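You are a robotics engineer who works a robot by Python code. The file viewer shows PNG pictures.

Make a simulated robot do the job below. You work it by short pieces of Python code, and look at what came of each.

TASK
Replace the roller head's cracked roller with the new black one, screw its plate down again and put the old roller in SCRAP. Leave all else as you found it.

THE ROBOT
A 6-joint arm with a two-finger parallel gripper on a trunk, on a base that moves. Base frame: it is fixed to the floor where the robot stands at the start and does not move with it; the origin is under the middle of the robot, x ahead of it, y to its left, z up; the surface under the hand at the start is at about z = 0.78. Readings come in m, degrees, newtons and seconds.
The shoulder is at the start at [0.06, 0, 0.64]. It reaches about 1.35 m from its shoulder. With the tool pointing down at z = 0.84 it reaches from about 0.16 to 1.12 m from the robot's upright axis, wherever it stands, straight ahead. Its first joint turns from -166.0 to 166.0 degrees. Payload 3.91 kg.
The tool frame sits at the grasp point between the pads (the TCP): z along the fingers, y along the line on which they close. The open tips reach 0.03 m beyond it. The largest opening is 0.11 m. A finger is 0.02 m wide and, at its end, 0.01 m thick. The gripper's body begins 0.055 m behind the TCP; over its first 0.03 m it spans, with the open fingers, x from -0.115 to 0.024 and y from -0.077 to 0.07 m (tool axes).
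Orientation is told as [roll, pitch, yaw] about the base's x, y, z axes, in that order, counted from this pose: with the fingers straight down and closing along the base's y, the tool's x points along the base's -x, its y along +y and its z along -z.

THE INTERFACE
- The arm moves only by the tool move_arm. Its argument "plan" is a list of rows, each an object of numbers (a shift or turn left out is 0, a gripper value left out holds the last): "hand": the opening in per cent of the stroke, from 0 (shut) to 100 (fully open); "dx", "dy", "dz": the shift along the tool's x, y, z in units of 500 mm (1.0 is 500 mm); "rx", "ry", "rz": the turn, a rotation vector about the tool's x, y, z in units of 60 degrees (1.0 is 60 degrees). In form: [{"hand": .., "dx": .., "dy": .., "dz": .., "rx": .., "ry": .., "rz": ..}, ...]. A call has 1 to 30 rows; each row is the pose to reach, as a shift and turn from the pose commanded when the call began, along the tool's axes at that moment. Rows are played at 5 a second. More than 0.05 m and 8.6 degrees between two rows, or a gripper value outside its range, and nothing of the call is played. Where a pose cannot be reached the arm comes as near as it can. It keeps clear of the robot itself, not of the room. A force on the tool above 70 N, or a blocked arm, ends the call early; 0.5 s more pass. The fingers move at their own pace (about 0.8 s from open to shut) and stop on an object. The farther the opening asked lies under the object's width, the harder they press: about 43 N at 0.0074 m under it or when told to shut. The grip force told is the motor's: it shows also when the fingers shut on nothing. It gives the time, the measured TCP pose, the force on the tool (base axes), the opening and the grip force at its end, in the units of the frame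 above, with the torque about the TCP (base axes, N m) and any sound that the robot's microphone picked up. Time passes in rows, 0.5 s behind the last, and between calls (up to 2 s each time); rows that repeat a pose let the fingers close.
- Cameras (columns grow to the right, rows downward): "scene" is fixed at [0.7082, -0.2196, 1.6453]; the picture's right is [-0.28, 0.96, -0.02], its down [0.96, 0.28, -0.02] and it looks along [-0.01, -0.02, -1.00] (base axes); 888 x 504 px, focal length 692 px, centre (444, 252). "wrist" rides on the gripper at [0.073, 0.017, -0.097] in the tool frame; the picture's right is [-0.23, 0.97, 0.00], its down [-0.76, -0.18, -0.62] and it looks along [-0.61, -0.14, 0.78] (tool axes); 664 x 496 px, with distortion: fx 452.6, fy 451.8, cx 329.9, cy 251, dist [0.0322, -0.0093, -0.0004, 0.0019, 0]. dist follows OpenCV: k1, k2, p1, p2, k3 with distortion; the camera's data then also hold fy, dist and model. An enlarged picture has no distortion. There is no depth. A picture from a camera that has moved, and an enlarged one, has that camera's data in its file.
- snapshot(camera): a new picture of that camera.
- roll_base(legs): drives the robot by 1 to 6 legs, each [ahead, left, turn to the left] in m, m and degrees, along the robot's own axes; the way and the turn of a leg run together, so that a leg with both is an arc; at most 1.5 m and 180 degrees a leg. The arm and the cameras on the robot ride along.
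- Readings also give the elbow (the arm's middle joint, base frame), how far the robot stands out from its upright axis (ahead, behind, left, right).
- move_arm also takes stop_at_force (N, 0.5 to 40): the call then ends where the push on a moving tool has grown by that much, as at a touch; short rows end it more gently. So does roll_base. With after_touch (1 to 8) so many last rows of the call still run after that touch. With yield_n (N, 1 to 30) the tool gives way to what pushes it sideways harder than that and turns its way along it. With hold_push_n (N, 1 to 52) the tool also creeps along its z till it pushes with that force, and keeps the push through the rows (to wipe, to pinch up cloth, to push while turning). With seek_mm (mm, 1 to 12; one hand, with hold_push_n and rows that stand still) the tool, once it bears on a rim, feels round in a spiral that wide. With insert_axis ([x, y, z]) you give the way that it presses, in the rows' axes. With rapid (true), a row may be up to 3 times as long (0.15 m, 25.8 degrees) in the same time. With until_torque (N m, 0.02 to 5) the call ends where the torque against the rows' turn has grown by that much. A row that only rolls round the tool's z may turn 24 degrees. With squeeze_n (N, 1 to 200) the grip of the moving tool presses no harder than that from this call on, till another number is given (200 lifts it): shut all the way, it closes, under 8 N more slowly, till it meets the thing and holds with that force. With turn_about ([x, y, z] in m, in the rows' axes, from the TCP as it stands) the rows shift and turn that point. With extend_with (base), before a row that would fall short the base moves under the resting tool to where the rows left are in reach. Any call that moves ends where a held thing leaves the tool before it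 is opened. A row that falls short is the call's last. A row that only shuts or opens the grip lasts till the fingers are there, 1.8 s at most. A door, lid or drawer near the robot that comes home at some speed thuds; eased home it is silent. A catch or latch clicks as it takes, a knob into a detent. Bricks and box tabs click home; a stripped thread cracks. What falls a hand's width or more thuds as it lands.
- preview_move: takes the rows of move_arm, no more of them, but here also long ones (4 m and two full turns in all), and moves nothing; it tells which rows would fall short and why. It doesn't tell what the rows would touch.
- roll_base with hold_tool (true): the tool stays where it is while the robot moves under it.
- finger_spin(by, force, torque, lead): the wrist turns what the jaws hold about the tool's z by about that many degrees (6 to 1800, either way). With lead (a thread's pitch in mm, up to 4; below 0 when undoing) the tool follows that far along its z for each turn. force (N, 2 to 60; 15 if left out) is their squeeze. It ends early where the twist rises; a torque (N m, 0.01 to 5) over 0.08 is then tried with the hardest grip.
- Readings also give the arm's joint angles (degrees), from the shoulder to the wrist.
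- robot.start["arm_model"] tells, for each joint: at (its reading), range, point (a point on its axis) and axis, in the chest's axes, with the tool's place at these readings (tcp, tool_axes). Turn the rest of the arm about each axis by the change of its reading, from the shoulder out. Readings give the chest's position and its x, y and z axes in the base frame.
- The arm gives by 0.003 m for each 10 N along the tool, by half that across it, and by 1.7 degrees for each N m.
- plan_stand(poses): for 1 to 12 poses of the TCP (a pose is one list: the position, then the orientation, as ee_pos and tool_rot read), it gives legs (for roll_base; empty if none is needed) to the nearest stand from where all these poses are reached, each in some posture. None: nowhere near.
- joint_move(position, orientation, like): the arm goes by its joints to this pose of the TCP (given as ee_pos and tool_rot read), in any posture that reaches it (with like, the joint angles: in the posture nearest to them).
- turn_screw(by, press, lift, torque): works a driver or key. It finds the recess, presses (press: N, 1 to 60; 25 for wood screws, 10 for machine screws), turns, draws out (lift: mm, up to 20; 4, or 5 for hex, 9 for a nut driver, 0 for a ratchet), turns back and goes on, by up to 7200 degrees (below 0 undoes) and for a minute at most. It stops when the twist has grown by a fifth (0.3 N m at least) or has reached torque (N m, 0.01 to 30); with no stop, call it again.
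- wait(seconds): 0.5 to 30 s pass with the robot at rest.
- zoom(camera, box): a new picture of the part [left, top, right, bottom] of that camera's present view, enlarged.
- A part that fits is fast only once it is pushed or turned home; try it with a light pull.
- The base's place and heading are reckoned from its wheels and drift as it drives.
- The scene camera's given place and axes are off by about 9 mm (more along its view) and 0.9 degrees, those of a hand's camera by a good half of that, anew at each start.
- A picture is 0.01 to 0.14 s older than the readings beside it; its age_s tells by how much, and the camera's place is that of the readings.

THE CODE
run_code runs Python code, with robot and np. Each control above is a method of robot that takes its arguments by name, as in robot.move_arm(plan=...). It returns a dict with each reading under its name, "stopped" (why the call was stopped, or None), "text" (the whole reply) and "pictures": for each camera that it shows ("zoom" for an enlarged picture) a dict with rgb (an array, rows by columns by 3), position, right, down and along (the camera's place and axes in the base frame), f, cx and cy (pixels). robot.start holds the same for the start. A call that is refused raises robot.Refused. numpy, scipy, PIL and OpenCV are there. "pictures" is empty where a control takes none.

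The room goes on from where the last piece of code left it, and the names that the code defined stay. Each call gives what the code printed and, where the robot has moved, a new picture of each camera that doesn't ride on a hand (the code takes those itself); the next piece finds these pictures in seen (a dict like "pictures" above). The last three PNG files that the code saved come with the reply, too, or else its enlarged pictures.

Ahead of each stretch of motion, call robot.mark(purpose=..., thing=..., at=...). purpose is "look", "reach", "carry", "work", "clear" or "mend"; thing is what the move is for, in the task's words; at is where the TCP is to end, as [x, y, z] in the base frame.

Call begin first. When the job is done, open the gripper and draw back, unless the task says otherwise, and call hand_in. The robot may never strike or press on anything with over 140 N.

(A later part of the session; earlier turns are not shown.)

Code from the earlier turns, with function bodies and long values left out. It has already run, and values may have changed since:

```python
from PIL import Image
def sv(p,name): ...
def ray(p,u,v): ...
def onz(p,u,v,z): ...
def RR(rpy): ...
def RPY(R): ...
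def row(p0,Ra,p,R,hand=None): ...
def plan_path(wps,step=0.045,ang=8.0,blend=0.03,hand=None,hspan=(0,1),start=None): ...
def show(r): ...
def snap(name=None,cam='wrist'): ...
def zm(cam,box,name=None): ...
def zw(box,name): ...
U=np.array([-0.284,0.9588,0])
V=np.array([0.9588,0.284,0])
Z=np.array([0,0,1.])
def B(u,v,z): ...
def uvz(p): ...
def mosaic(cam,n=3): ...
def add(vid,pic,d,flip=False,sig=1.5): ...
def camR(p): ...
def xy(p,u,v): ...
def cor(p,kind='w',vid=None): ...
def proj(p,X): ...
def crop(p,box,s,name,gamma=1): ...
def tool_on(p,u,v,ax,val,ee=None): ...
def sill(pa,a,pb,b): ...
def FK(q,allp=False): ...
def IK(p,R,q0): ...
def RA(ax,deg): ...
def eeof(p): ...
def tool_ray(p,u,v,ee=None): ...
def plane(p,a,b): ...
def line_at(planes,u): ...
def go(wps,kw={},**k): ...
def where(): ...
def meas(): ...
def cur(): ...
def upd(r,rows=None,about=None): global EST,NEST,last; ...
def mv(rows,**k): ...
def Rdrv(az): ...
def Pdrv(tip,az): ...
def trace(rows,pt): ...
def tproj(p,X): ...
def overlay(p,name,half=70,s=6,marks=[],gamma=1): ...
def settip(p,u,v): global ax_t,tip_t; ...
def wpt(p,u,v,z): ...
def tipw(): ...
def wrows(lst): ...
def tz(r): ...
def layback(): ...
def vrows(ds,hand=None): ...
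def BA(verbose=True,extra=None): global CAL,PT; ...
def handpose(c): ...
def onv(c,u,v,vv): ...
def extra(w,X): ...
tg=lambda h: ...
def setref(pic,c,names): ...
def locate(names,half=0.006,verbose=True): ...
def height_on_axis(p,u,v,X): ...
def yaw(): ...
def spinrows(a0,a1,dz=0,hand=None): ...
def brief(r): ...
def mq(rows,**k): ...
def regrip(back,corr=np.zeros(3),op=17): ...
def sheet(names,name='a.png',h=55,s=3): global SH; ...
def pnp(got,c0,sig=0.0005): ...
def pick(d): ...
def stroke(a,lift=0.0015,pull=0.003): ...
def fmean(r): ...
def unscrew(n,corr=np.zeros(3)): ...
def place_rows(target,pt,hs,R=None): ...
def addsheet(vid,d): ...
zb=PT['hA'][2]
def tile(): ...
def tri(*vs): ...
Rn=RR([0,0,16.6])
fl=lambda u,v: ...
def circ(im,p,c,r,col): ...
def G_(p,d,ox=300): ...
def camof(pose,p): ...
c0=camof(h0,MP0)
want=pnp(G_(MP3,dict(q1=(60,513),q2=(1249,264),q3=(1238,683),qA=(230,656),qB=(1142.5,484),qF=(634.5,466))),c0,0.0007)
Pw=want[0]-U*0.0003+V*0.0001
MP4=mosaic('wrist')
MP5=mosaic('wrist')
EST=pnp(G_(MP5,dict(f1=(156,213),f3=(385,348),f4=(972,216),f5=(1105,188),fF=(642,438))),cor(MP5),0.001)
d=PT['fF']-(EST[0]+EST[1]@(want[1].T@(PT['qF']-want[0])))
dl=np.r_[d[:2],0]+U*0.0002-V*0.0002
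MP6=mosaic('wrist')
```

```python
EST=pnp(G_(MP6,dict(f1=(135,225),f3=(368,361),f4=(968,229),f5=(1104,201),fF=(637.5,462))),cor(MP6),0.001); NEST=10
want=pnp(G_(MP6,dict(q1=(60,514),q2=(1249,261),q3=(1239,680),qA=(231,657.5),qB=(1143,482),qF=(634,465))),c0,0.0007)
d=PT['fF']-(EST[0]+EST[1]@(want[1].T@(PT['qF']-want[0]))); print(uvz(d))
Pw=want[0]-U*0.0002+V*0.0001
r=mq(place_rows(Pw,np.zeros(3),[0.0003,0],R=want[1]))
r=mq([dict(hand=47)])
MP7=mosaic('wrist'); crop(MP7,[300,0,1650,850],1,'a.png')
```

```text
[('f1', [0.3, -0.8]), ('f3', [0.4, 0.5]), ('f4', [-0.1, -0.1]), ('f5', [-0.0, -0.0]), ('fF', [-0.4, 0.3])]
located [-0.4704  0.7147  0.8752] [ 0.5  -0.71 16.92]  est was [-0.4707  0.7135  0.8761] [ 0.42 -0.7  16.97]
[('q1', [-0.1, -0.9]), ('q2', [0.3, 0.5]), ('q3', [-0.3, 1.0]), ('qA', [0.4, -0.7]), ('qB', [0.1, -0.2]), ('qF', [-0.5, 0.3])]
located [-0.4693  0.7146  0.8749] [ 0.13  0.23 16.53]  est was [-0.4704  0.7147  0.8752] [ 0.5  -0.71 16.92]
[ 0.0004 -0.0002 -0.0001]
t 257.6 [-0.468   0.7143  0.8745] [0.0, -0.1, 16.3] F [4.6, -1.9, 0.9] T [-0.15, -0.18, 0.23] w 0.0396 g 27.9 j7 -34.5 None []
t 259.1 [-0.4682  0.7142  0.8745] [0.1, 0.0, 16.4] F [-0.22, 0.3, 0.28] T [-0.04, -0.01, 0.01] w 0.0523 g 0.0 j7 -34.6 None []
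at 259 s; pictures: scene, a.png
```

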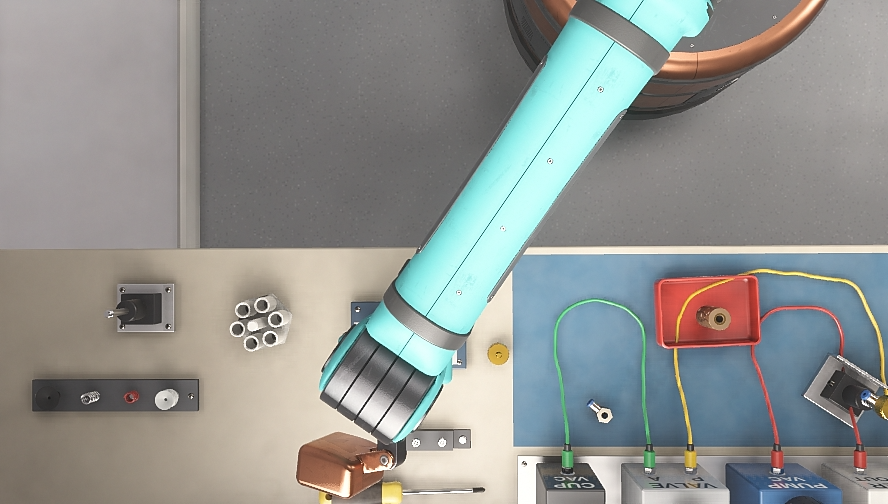

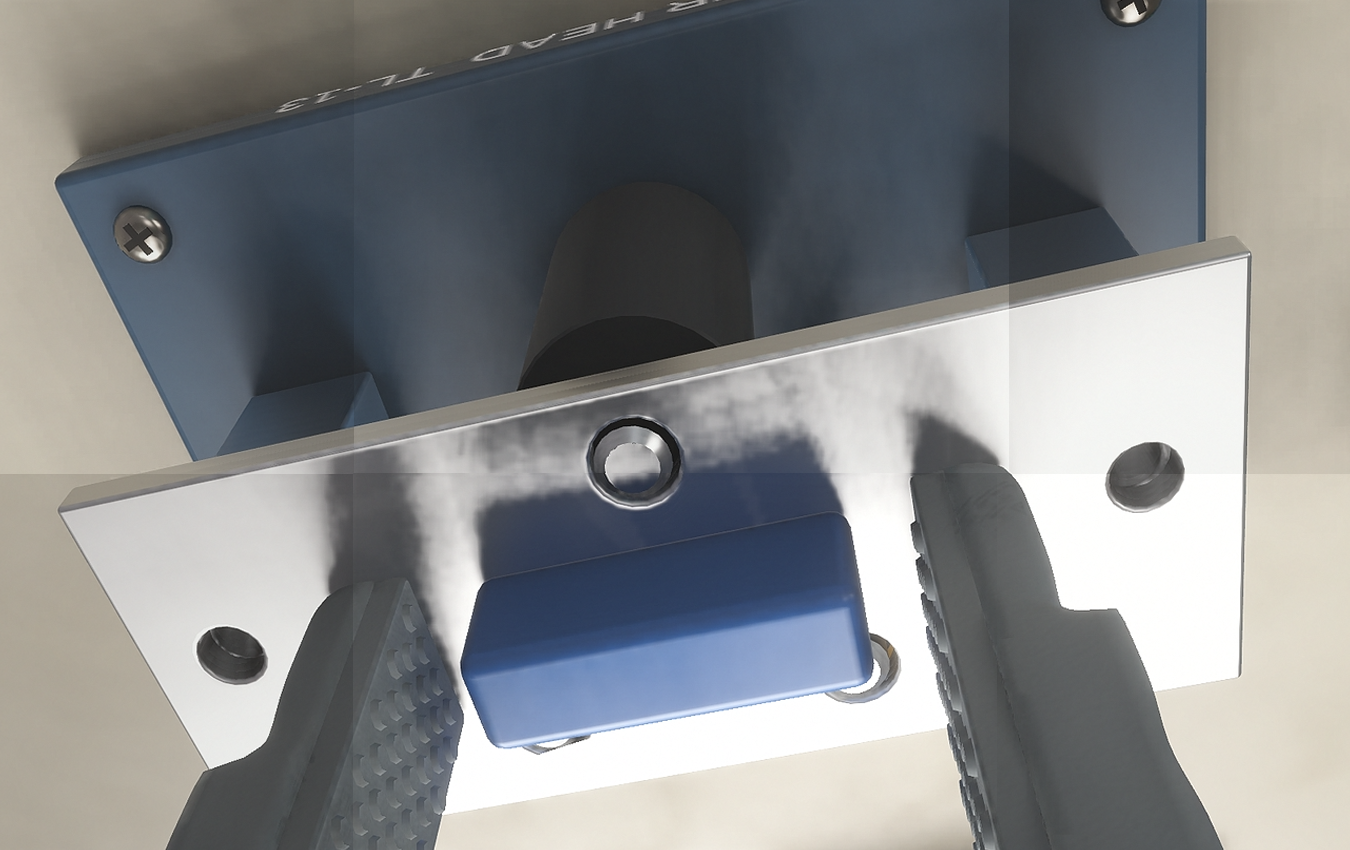

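```python
p0,Ra=cur()
tgt=np.r_[PT['hB'][:2],0.834]
robot.mark(purpose='reach',thing='plate screw',at=list(tgt-Z*0.009))
r=go([(p0+Z*0.028,Rn),(B(-0.445,0.79,0.90),Rn),(tgt+Z*0.018,Rn),(tgt,Rn)],step=0.03,blend=0.01,hand=18,hspan=(0.3,0.8)); where()
Sp=zm('scene',[345,295,475,375],'b.png')
A8=zm('wrist',[275,140,386,223],'a.png')
EST=locate(['t1','t2']); NEST=10
```

```text
t 261.3 pos [0.926, -0.1728, 0.8363] rot [0.3, -0.1, 15.9] F [0.6, 0.6, -0.2] T [0.01, -0.01, -0.02] w 0.0204 g 0.1 stop None
    joint angles: [11.3, 29.9, 0.0, 73.7, 0.4, 76.1, -27.3]
    joints allow a turn about the tool's z of: [200.0, -140.0]
now uvz [-0.4285  0.8398  0.8355] rpy [ 0.2  -0.09 16.15]
[('t1', 0.88, [0.1, 0.5]), ('t2', 0.92, [-0.1, -0.4])]
located [-0.4282  0.8406  0.8362] [ 0.3  -0.2  15.95] sd [0.0003 0.0004 0.0003]  est was [-0.4285  0.8398  0.8355]
at 261 s; pictures: scene, b.png, a.png
```

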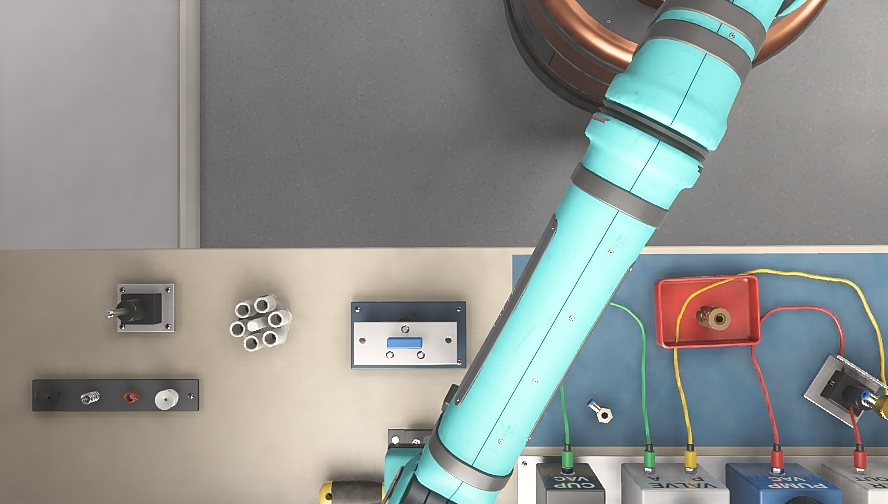

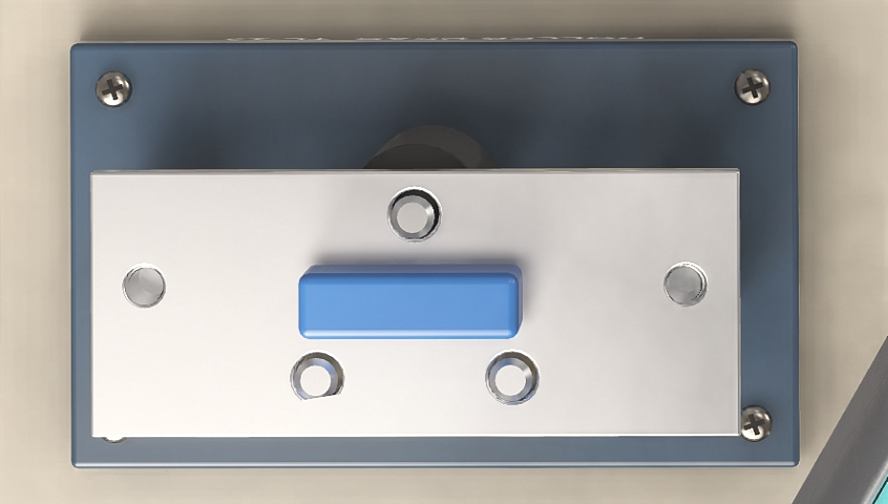

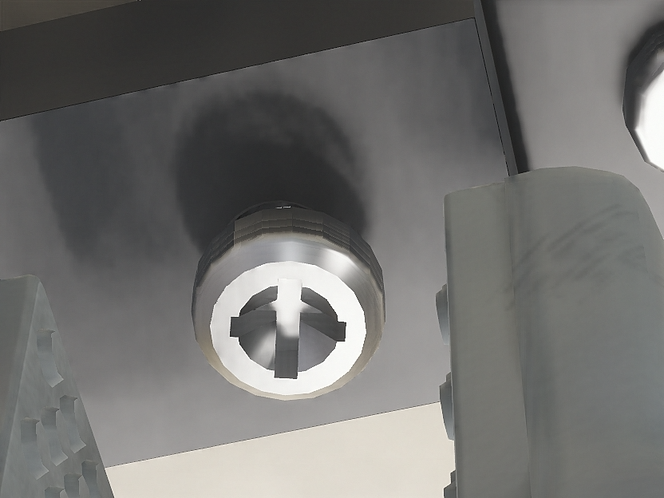

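```python
hd=height_on_axis(A8,288,326,PT['hB']); print(hd); HB=B(*hd)
r=mq(place_rows(HB,np.array([0,0,0.0255]),[0.006,0.002,0],R=Rn))
A8=zm('wrist',[275,150,386,233],'b.png'); print(tproj(A8,[0,0,0.0255]))
r=mq([dict(hand=0)],squeeze_n=20); assert 0.008<r['gripper_width']<0.0115
A8=zm('wrist',[275,150,386,233],'a.png')
```

```text
[-0.4278  0.8406  0.7999]
t 262.4 [-0.4293  0.8397  0.8226] [-0.2, 0.4, 16.6] F [-0.4, 0.5, 0.6] T [0.01, 0.02, 0.01] w 0.0204 g 0.0 j7 -27.7 None []
[281.2525 375.3365]
t 263.5 [-0.429   0.8399  0.8223] [-0.1, 0.5, 16.6] F [-0.18, -0.15, 0.11] T [-0.02, -0.01, -0.02] w 0.0099 g 23.8 j7 -27.7 None []
at 263 s; pictures: scene, b.png, a.png
```

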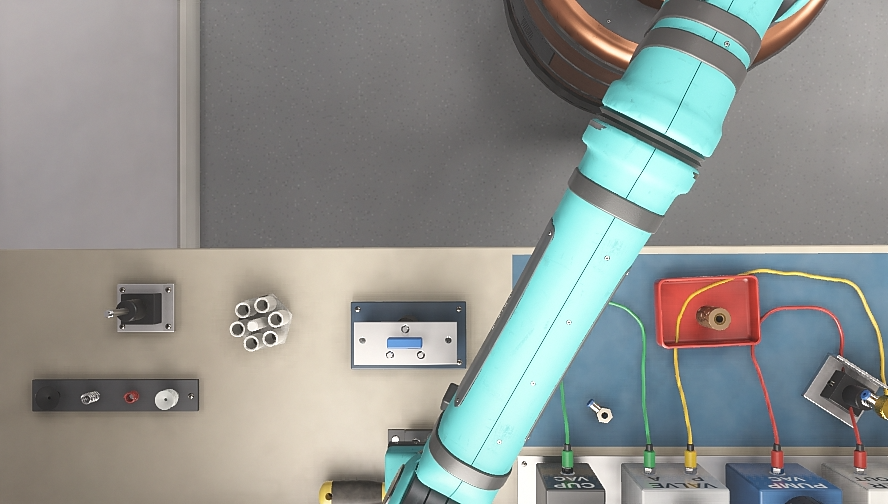

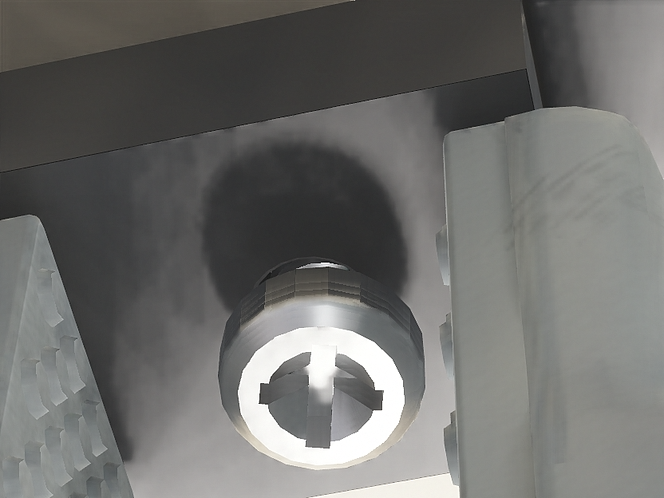

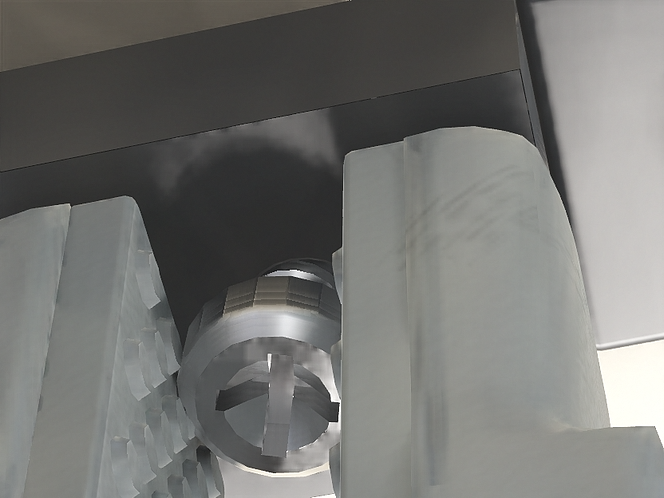

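```python
robot.mark(purpose='carry',thing='plate screw',at=list(np.r_[PT['sB'][:2],0.878]))
dl=U*0.0021
r=mq(vrows([dl*0.6,dl,dl+Z*0.001,dl+Z*0.005,dl+Z*0.012,dl+Z*0.022]))
A8=zm('wrist',[275,150,386,233],'a.png'); print(tproj(A8,[0,0,0.023]),tproj(A8,[0,0,0.037]))
```

```text
t 265.1 [-0.4268  0.8388  0.8438] [-0.1, 0.5, 16.6] F [-0.4, 0.1, 0.1] T [0.0, -0.02, -0.03] w 0.0099 g 23.4 j7 -27.6 None []
[280.1215 401.8925] [286.0802 261.9824]
at 265 s; pictures: scene, a.png
```

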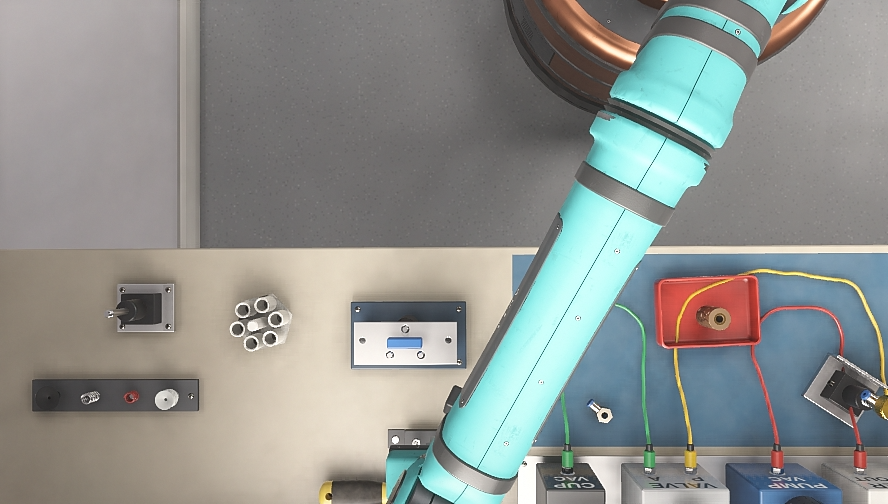

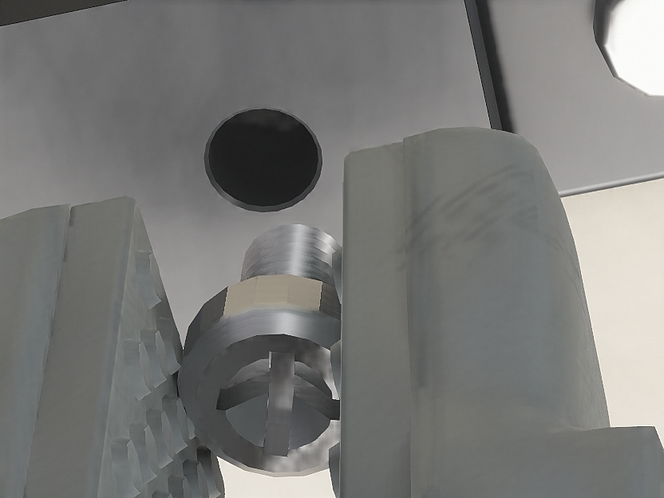

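```python
cS=cor(Sp,'S'); zp=PT['c2'][2]
off=onz(cS,414.5,214,zp)-onz(cS,412,217,zp); print(uvz(off))
for n in ('c1','c2','c3','c4'): PT[n+'n']=PT[n]+off
PT['HB']=onz(cS,685.5,284.5,zp); PT['HA']=onz(cS,143.5,286,zp); print(uvz(PT['HB']),uvz(PT['HA']))
Rs=RR([0,0,135]); tgt=PT['HB']+Z*(0.0365+0.005)
p0,Ra=cur()
r=go([(B(-0.425,0.81,0.89),[0,0,45]),(tgt+Z*0.02,[0,0,130]),(tgt+Z*0.008,Rs),(tgt,Rs)],step=0.02,blend=0.008); where()
A8=zm('wrist',[275,150,386,233],'b.png'); _=snap('c.png')
sheet(['pA','pB','pF','c3n','c2n','m2','hB','b3'])
```

```text
[ 0.0005 -0.0006  0.    ]
[-0.4191  0.7102  0.8442] [-0.5194  0.7105  0.8442]
t 269.3 pos [0.7994, -0.2003, 0.8847] rot [0.0, 0.0, 135.0] F [-0.2, -0.7, 0.2] T [0.01, 0.01, -0.01] w 0.0099 g 23.8 stop None
    joint angles: [15.2, 17.4, 0.0, 87.8, 0.0, 74.6, -150.2]
    joints allow a turn about the tool's z of: [320.0, -20.0]
now uvz [-0.4192  0.71    0.885 ] rpy [  0.02  -0.   135.  ]
at 269 s; pictures: scene, b.png, c.png, a.png
```

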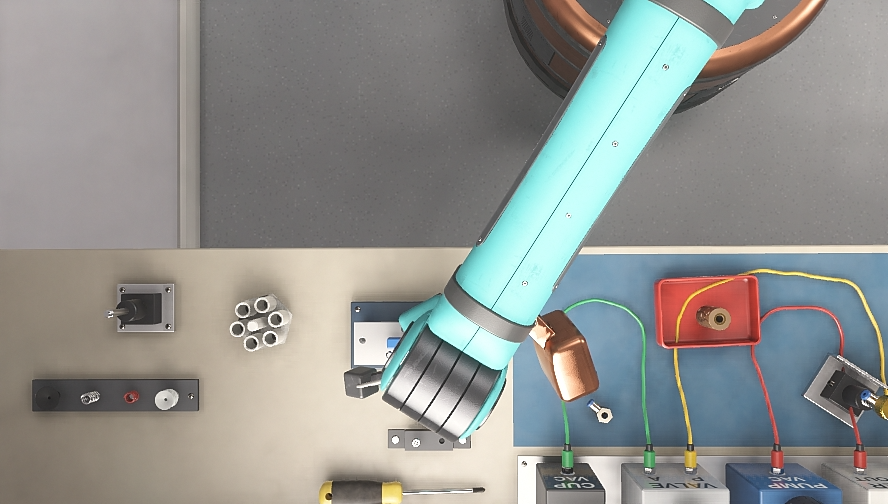

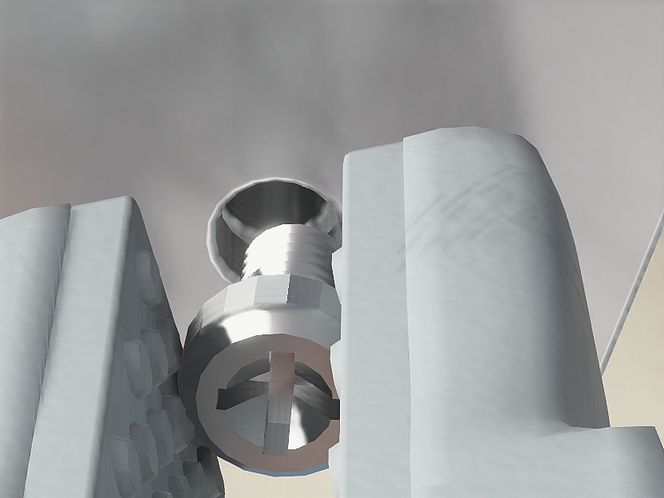

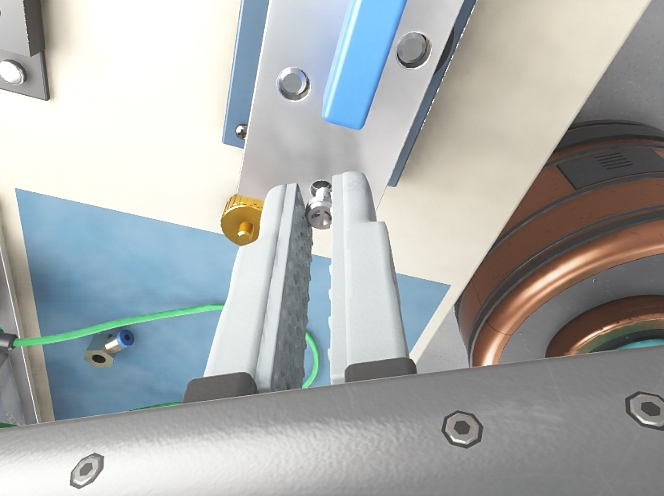

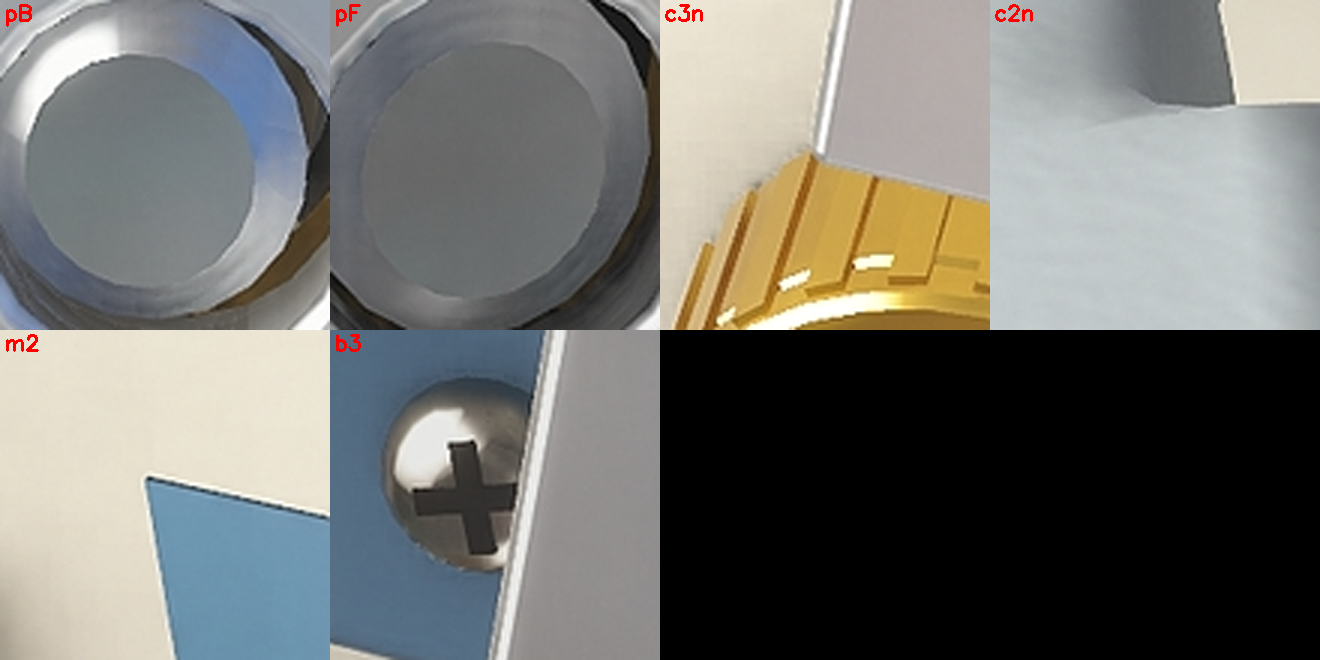

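```python
EST=pick(dict(pB=(140,172),pF=(484,169),c3n=(816,156),m2=(147,479),b3=(472,498))); NEST=10
h=wpt(A8,277,239,zp); stip=tool_on(A8,297,270,2,0.037); print(uvz(h),stip,uvz(h-(EST[0]+EST[1]@stip)))
r=mq(place_rows(h,stip,[0.003,0.0012,0.0008]))
A8=zm('wrist',[275,150,386,233]); crop(A8,[170,160,400,400],4,'a.png')
```

```text
[('pB', [3.2, -1.7]), ('pF', [-2.2, 0.6]), ('c3n', [-2.9, 2.1]), ('m2', [-0.1, 1.5]), ('b3', [2.5, -2.4])]
located [-0.4196  0.7097  0.8844] [  0.06  -0.1  135.21]  est was [-0.4192  0.71    0.885 ] [  0.02  -0.   135.  ]
[-0.419   0.7101  0.8442] [-0.0006  0.0005  0.037 ] [ 0.0002  0.0012 -0.0032]
t 270.0 [-0.419   0.712   0.8835] [0.0, 0.0, 135.0] F [0.5, 0.8, -1.1] T [-0.01, -0.02, 0.01] w 0.0099 g 23.7 j7 -150.2 None []
at 270 s; pictures: scene, a.png
```

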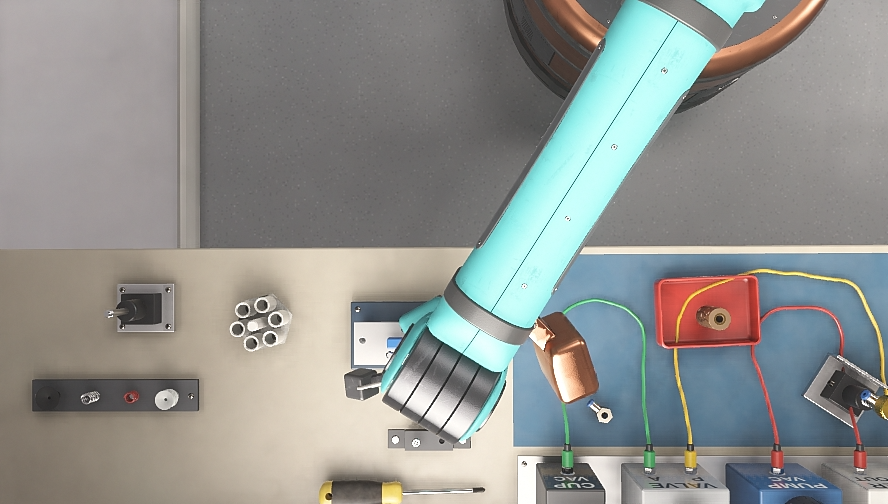

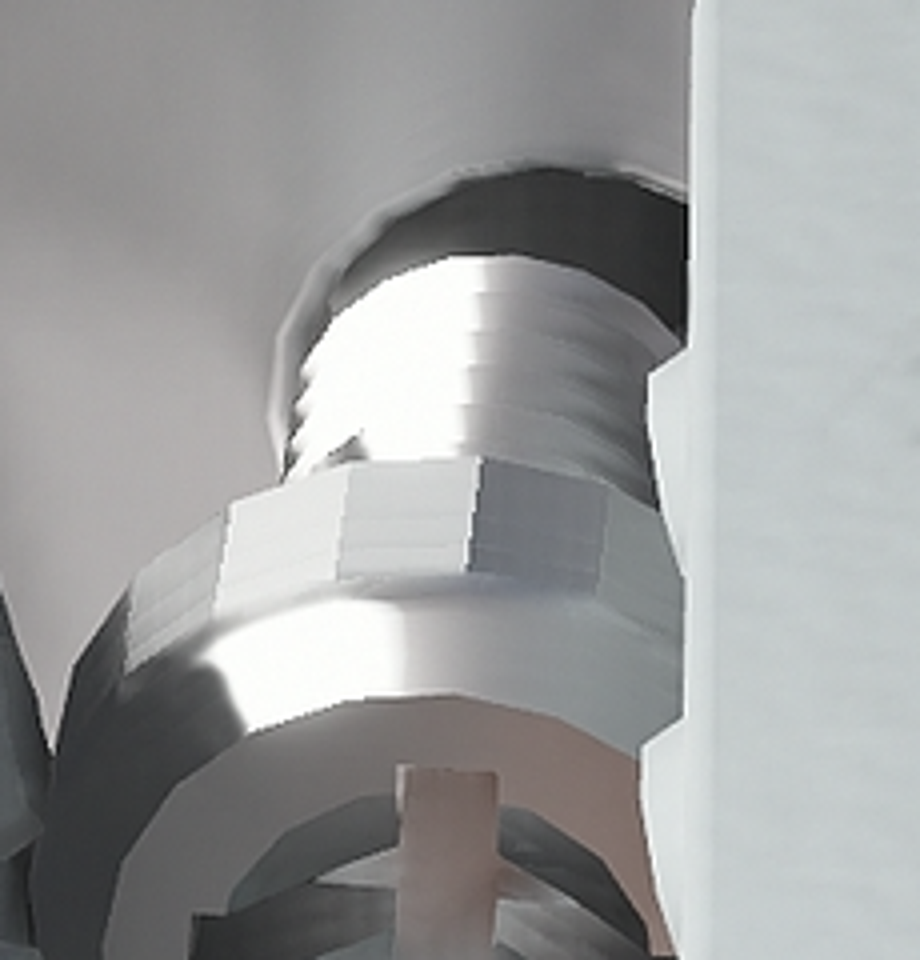

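```python
dl=EST[1]@np.array([0,0.00025,0])
robot.mark(purpose='work',thing='plate screw',at=list(np.r_[PT['sB'][:2],0.875]))
r=mq(vrows([dl-Z*0.001*k for k in range(1,11)]),stop_at_force=3); where()
A8=zm('wrist',[275,150,386,233],'a.png'); print('fingertip gap',EST[0][2]-0.03-zp)
```

```text
t 272.2 [-0.4197  0.7111  0.8766] [0.1, 0.0, 135.0] F [-2.6, -1.5, -0.7] T [-0.04, 0.1, 0.0] w 0.0099 g 23.7 j7 -150.1 stopped in row 8: the force on the tool changed by as much as was asked; the commanded pose now lies on the row's line, as far along as the tool got []
now uvz [-0.4198  0.7107  0.8765] rpy [  0.15  -0.04 134.98]
fingertip gap 0.0022516448152933854
at 272 s; pictures: scene, a.png
```

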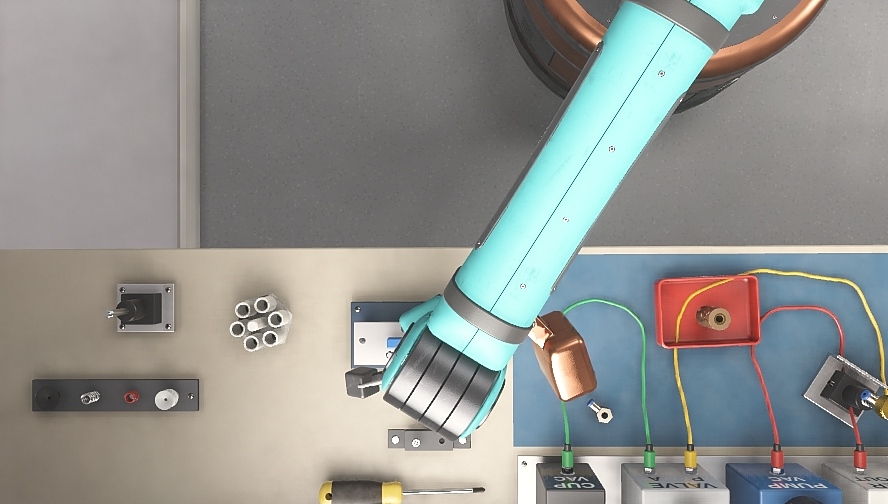

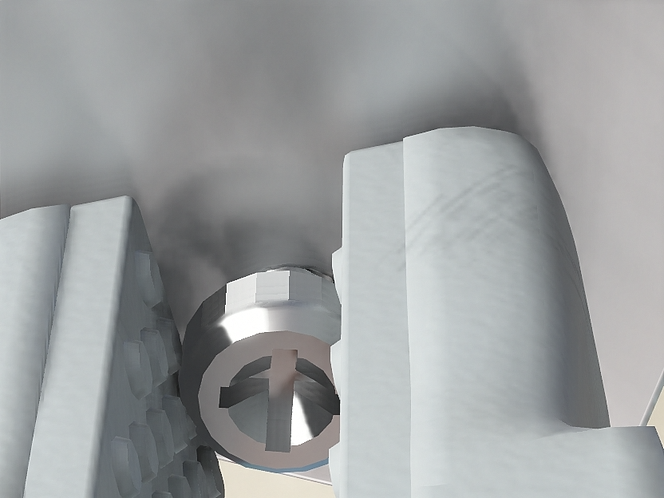

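```python
r=mq([dict(dz=0.002/0.5)]+spinrows(0,300,0.002),until_torque=0.15); where()
A8=zm('wrist',[275,150,386,233],'a.png')
assert not r['stopped']
r=mq([dict(dz=-0.002/0.5),dict(dz=-0.0038/0.5),dict(dz=-0.0038/0.5),dict(dz=-0.0038/0.5)])
A8=zm('wrist',[275,150,386,233],'b.png')
```

```text
t 275.8 [-0.4194  0.7107  0.8763] [0.3, -0.4, -164.6] F [-2.0, -0.1, 3.8] T [-0.04, 0.02, 0.0] w 0.0099 g 23.7 j7 149.8 None []
now uvz [-0.4199  0.7106  0.875 ] rpy [   0.17   -0.25 -164.86]
t 276.6 [-0.4195  0.7107  0.8764] [0.2, -0.3, -164.6] F [0.12, 0.11, -5.18] T [0.02, 0.02, -0.03] w 0.0099 g 24.0 j7 149.7 None []
at 277 s; pictures: scene, a.png, b.png
```

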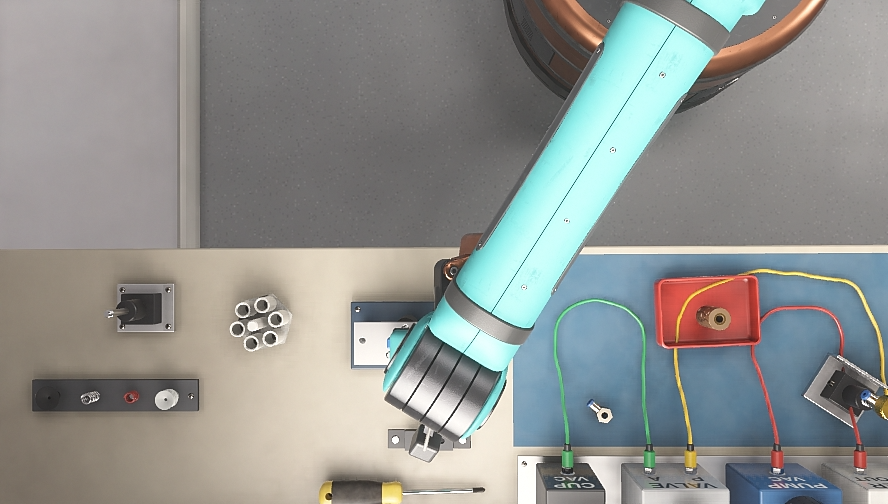

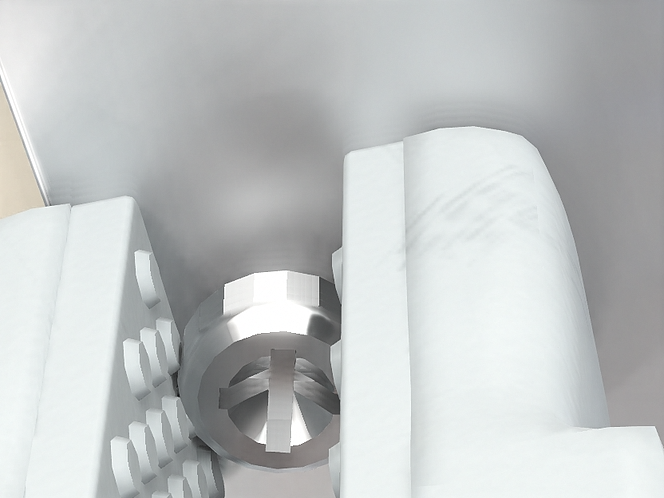

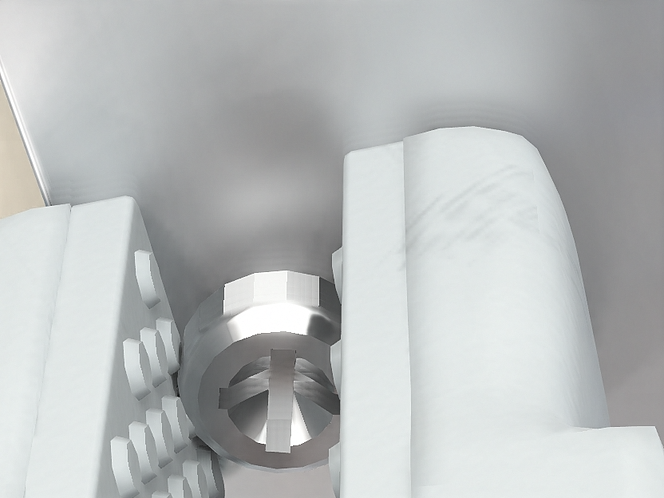

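```python
tiles=[]
def screwin(n,corr,dz=0.001):
    for i in range(n):
        r=regrip(-300,corr); assert 0.008<r['gripper_width']<0.0115; tile()
        r=mq([dict(dz=dz/0.5)]+spinrows(0,300,dz),until_torque=0.1); tile(); corr=np.r_[fmean(r)[:2]*0.00006,0.0002]
        if r['stopped']: break
    return r
def showtiles(n='b.png'): Image.fromarray(np.vstack([np.hstack(tiles[0::2]),np.hstack(tiles[1::2])])).save(n)
r=screwin(3,-Z*0.0003); showtiles(); where()
A8=zm('wrist',[275,150,386,233],'c.png'); sheet(['c2n','c3n','b3','pB','pA'])
```

```text
t 282.2 [-0.4198  0.71    0.8776] [0.2, -0.2, 135.4] F [-2.5, -0.4, 1.0] T [-0.05, 0.06, 0.03] w 0.01 g 18.9 j7 -150.4 None []
t 285.9 [-0.4207  0.7111  0.8756] [0.2, 0.0, -165.2] F [-2.5, 0.1, 0.0] T [0.0, 0.05, -0.01] w 0.01 g 19.2 j7 150.3 None []
t 290.9 [-0.4202  0.7104  0.8765] [0.2, 0.1, 135.1] F [-2.1, -0.9, 1.4] T [-0.01, 0.02, 0.02] w 0.0099 g 25.2 j7 -150.1 None []
t 294.5 [-0.4195  0.7102  0.877 ] [0.3, -0.3, -165.3] F [-2.8, 0.1, 1.3] T [-0.01, 0.07, 0.03] w 0.0098 g 25.2 j7 150.3 None []
t 299.0 [-0.4198  0.7094  0.8764] [0.1, 0.0, 135.2] F [0.7, 0.2, -0.3] T [0.02, -0.01, -0.02] w 0.0098 g 19.7 j7 -150.4 None []
t 302.7 [-0.419   0.7103  0.8758] [0.2, 0.2, -165.2] F [4.2, 4.3, -0.2] T [0.09, -0.12, 0.03] w 0.0098 g 19.7 j7 150.0 None []
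now uvz [-0.4197  0.7106  0.8746] rpy [   0.14   -0.14 -164.99]
at 303 s; pictures: scene, b.png, c.png, a.png
```

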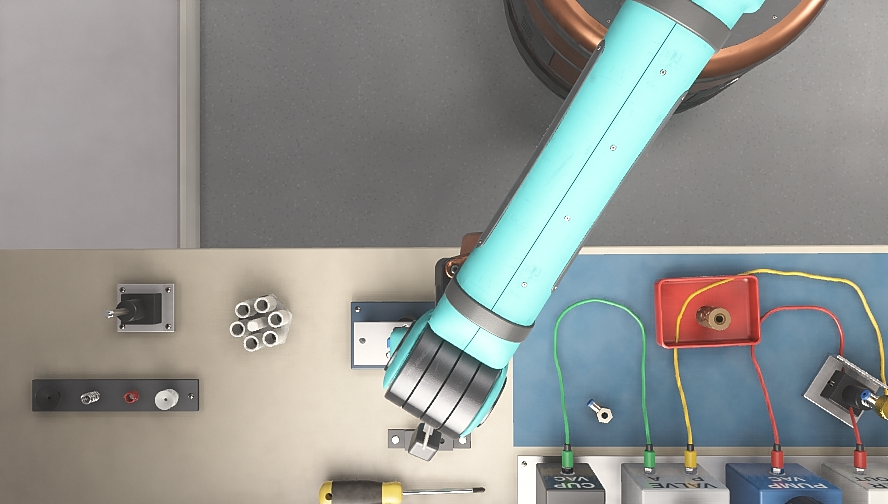

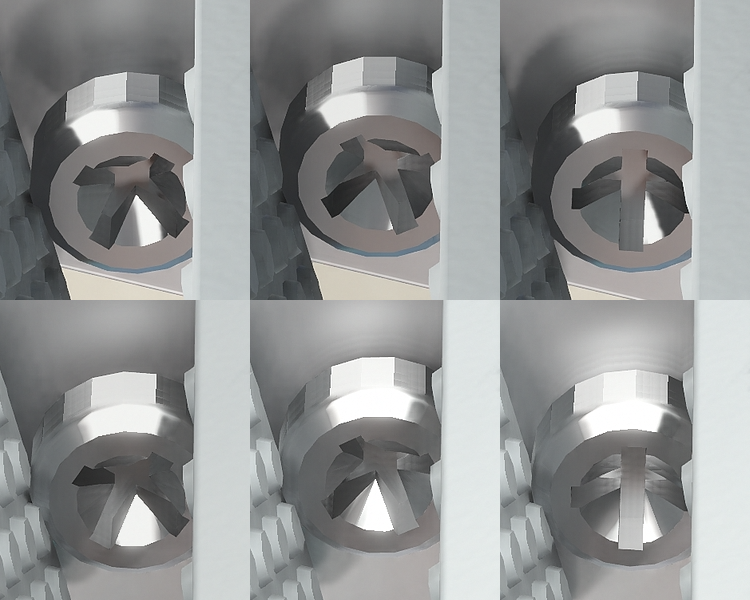

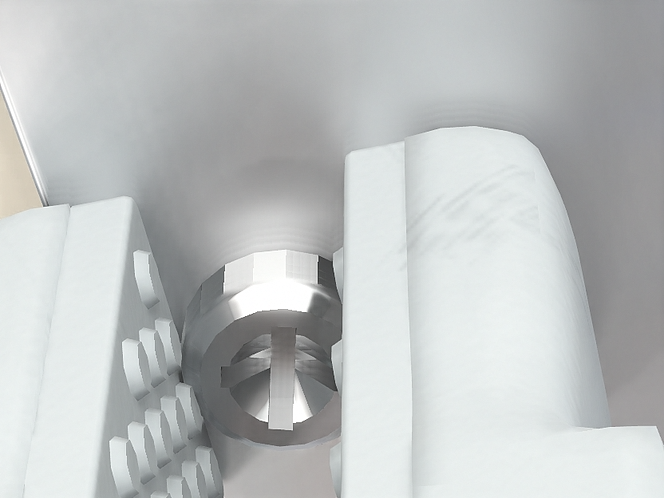

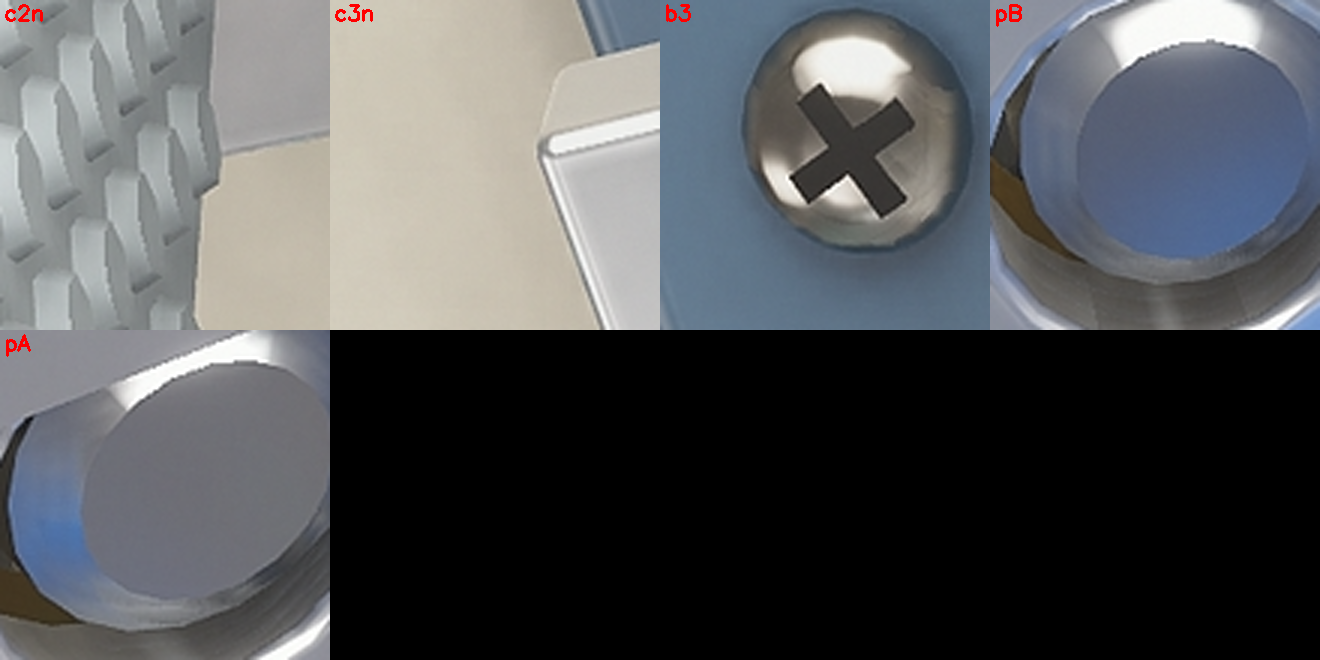

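```python
EST=pick(dict(c3n=(541,152),b3=(852,150),pB=(1193,150),pA=(208,480))); NEST=10
print(height_on_axis(A8,282,378,PT['sB']),uvz(PT['sB']),uvz(EST[0]+EST[1]@tool_on(A8,282,378,0,0)))
```

```text
[('c3n', [-1.4, -0.7]), ('b3', [0.8, 0.8]), ('pB', [1.3, 0.2]), ('pA', [-0.6, -0.2])]
located [-0.4194  0.7112  0.8751] [   0.29    0.03 -165.22]  est was [-0.4197  0.7106  0.8746] [   0.14   -0.14 -164.99]
[-0.4194  0.7105  0.8489] [-0.4195  0.7105  0.848 ] [-0.4196  0.7112  0.8499]
at 303 s; pictures: none, as the robot has not moved
```

```python
def seat(fast=140,tot=305,dz=0.001,tq=0.08):
    a=[0,12]; 
    while a[-1]+23<=fast: a.append(a[-1]+23)
    a.append(a[-1]+15)
    while a[-1]+9<=tot and len(a)<30: a.append(a[-1]+9)
    return mq([dict(dz=dz/0.5,rz=x/60) for x in a],until_torque=tq)
tiles=[]
r=regrip(-300,np.array([0.0003,0.0003,0.0011])); tile(); assert 0.008<r['gripper_width']<0.0115
r=seat(); tile(); showtiles('a.png'); print(r['text'])
```

```text
t 309.4 [-0.4197  0.711   0.8775] [0.4, 0.2, 135.0] F [-2.8, -4.5, 0.3] T [-0.08, 0.01, -0.02] w 0.0092 g 21.1 j7 -150.0 None []
t 315.1 [-0.4192  0.7102  0.8776] [-0.2, 0.1, -138.7] F [1.1, -0.8, 1.0] T [-0.06, 0.01, -0.04] w 0.0092 g 20.4 j7 123.5 stopped in row 24: the torque grew by the amount asked; the commanded pose is now the measured one []
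clock: 315.1
ee_pos: [0.8, -0.2003, 0.8776]
tool_rot: [-0.2, 0.1, -138.7]
wrist_force: [1.1, -0.8, 1.0]
wrist_torque: [-0.06, 0.01, -0.04]
gripper_width: 0.0092
grasp_force: 20.4
joint angles: [15.2, 17.6, 0.0, 88.3, 0.1, 73.9, 123.5]
elbow: [0.2748, -0.0579, 1.1889]
joints allow a turn about the tool's z of: [50.0, -290.0]
robot x, y, heading: [-0.0009, -0.0014, 0.2]
stands out: [0.893, 0.305, 0.305, 0.305]
chest position: [0.0626, -0.0016, 0.6397]
chest axes: [[1.0, -0.0001, -0.0043], [0.0001, 1.0, 0.0009], [0.0043, -0.0009, 1.0]]
stopped in row 24: the torque grew by the amount asked; the commanded pose is now the measured one
at 315 s; pictures: scene, a.png
```

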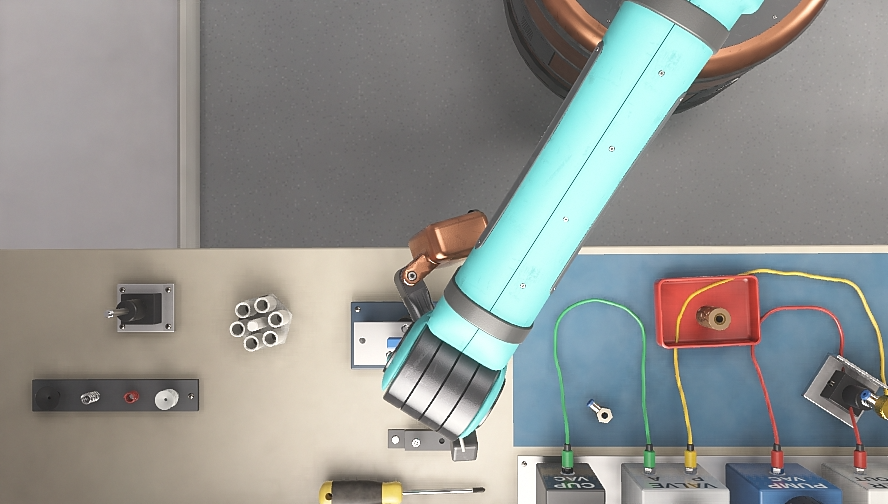

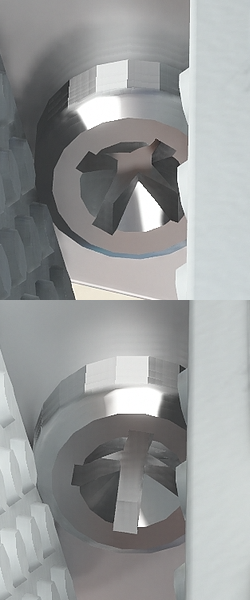

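```python
p0,Ra=cur()
robot.mark(purpose='clear',thing='plate screw',at=list(p0+Z*0.03))
r=mq([dict(hand=18)])
tgt=np.r_[PT['hA'][:2],0.834]
robot.mark(purpose='reach',thing='plate screw',at=list(tgt-Z*0.009))
r=go([(p0+Z*0.025,Ra),(B(-0.44,0.79,0.903),[0,0,-50]),(tgt+Z*0.035,[0,0,12]),(tgt+Z*0.012,Rn),(tgt-Z*0.004,Rn)],step=0.025,ang=8.4,blend=0.01); where()
Sp=zm('scene',[345,295,475,375],'b.png')
A8=zm('wrist',[275,150,386,233],'a.png')
EST=locate(['t1','t2','hB','k3']); NEST=10
```

```text
t 315.8 [-0.4187  0.7117  0.8749] [-0.1, 0.0, -138.4] F [0.07, -0.21, 0.68] T [-0.01, -0.01, 0.0] w 0.02 g 0.1 j7 123.3 None []
t 320.9 pos [0.9345, -0.2021, 0.8314] rot [0.0, -0.1, 16.7] F [-0.3, 0.7, -0.3] T [0.0, -0.04, -0.02] w 0.02 g 0.1 stop None
    joint angles: [13.0, 31.4, 0.0, 71.9, 0.0, 76.2, -29.8]
    joints allow a turn about the tool's z of: [200.0, -140.0]
now uvz [-0.4598  0.8395  0.8304] rpy [-0.01 -0.1  16.67]
[('t2', 0.95, [1.6, 1.1]), ('hB', 0.98, [-0.1, 0.1]), ('k3', 0.97, [-1.5, -1.3])]
located [-0.4596  0.8393  0.8295] [ 0.01 -0.2  16.69] sd [0.0005 0.0004 0.0007]  est was [-0.4598  0.8395  0.8304]
at 321 s; pictures: scene, b.png, a.png
```

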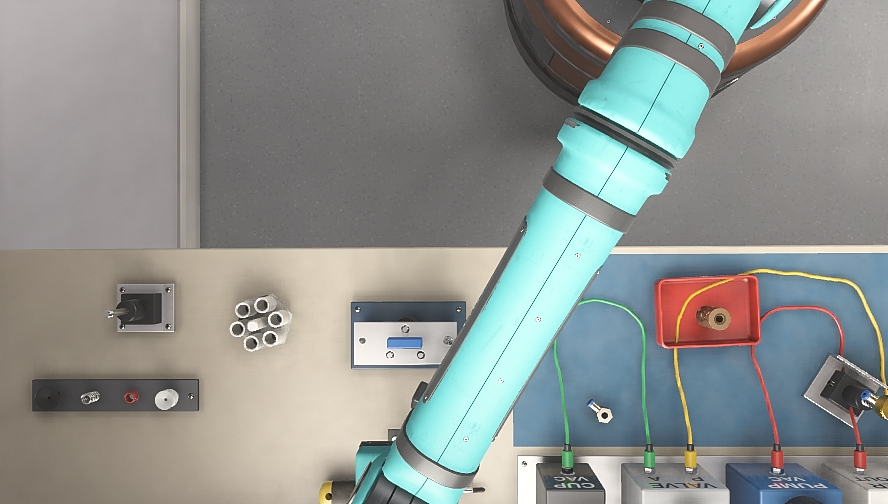

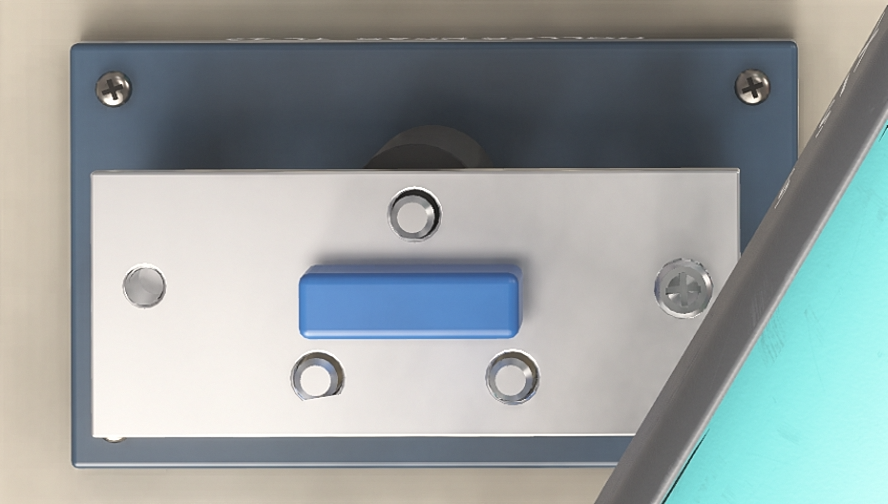

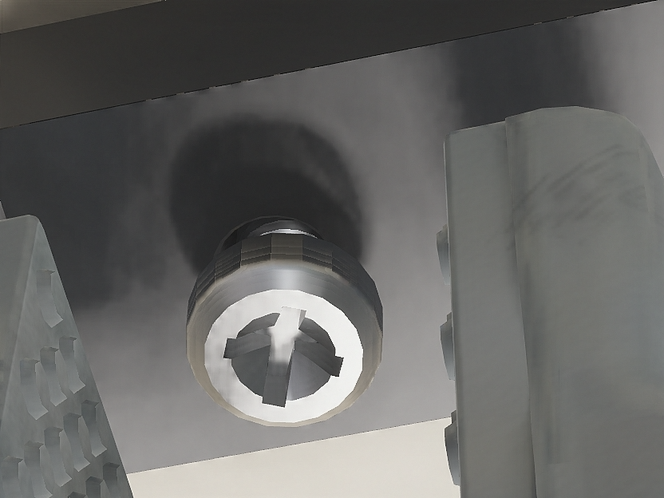

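```python
HAh=wpt(A8,284,356,0.7999); hole=wpt(A8,274,269,zb); print(uvz(HAh),uvz(hole))
aim=np.r_[(HAh[:2]+hole[:2])/2,0.7999]
r=mq(place_rows(aim,np.array([0,0,0.0245]),[0.002,0]))
A8=zm('wrist',[275,150,386,233],'a.png'); print(tproj(A8,[0,0,0.0245]))
```

```text
[-0.4598  0.8408  0.7999] [-0.4605  0.8403  0.7915]
t 321.5 [-0.4605  0.8407  0.8247] [0.0, -0.1, 16.7] F [-0.2, 0.7, -0.2] T [-0.02, 0.02, 0.03] w 0.02 g 0.2 j7 -29.7 None []
[280.8038 385.8712]
at 322 s; pictures: scene, a.png
```

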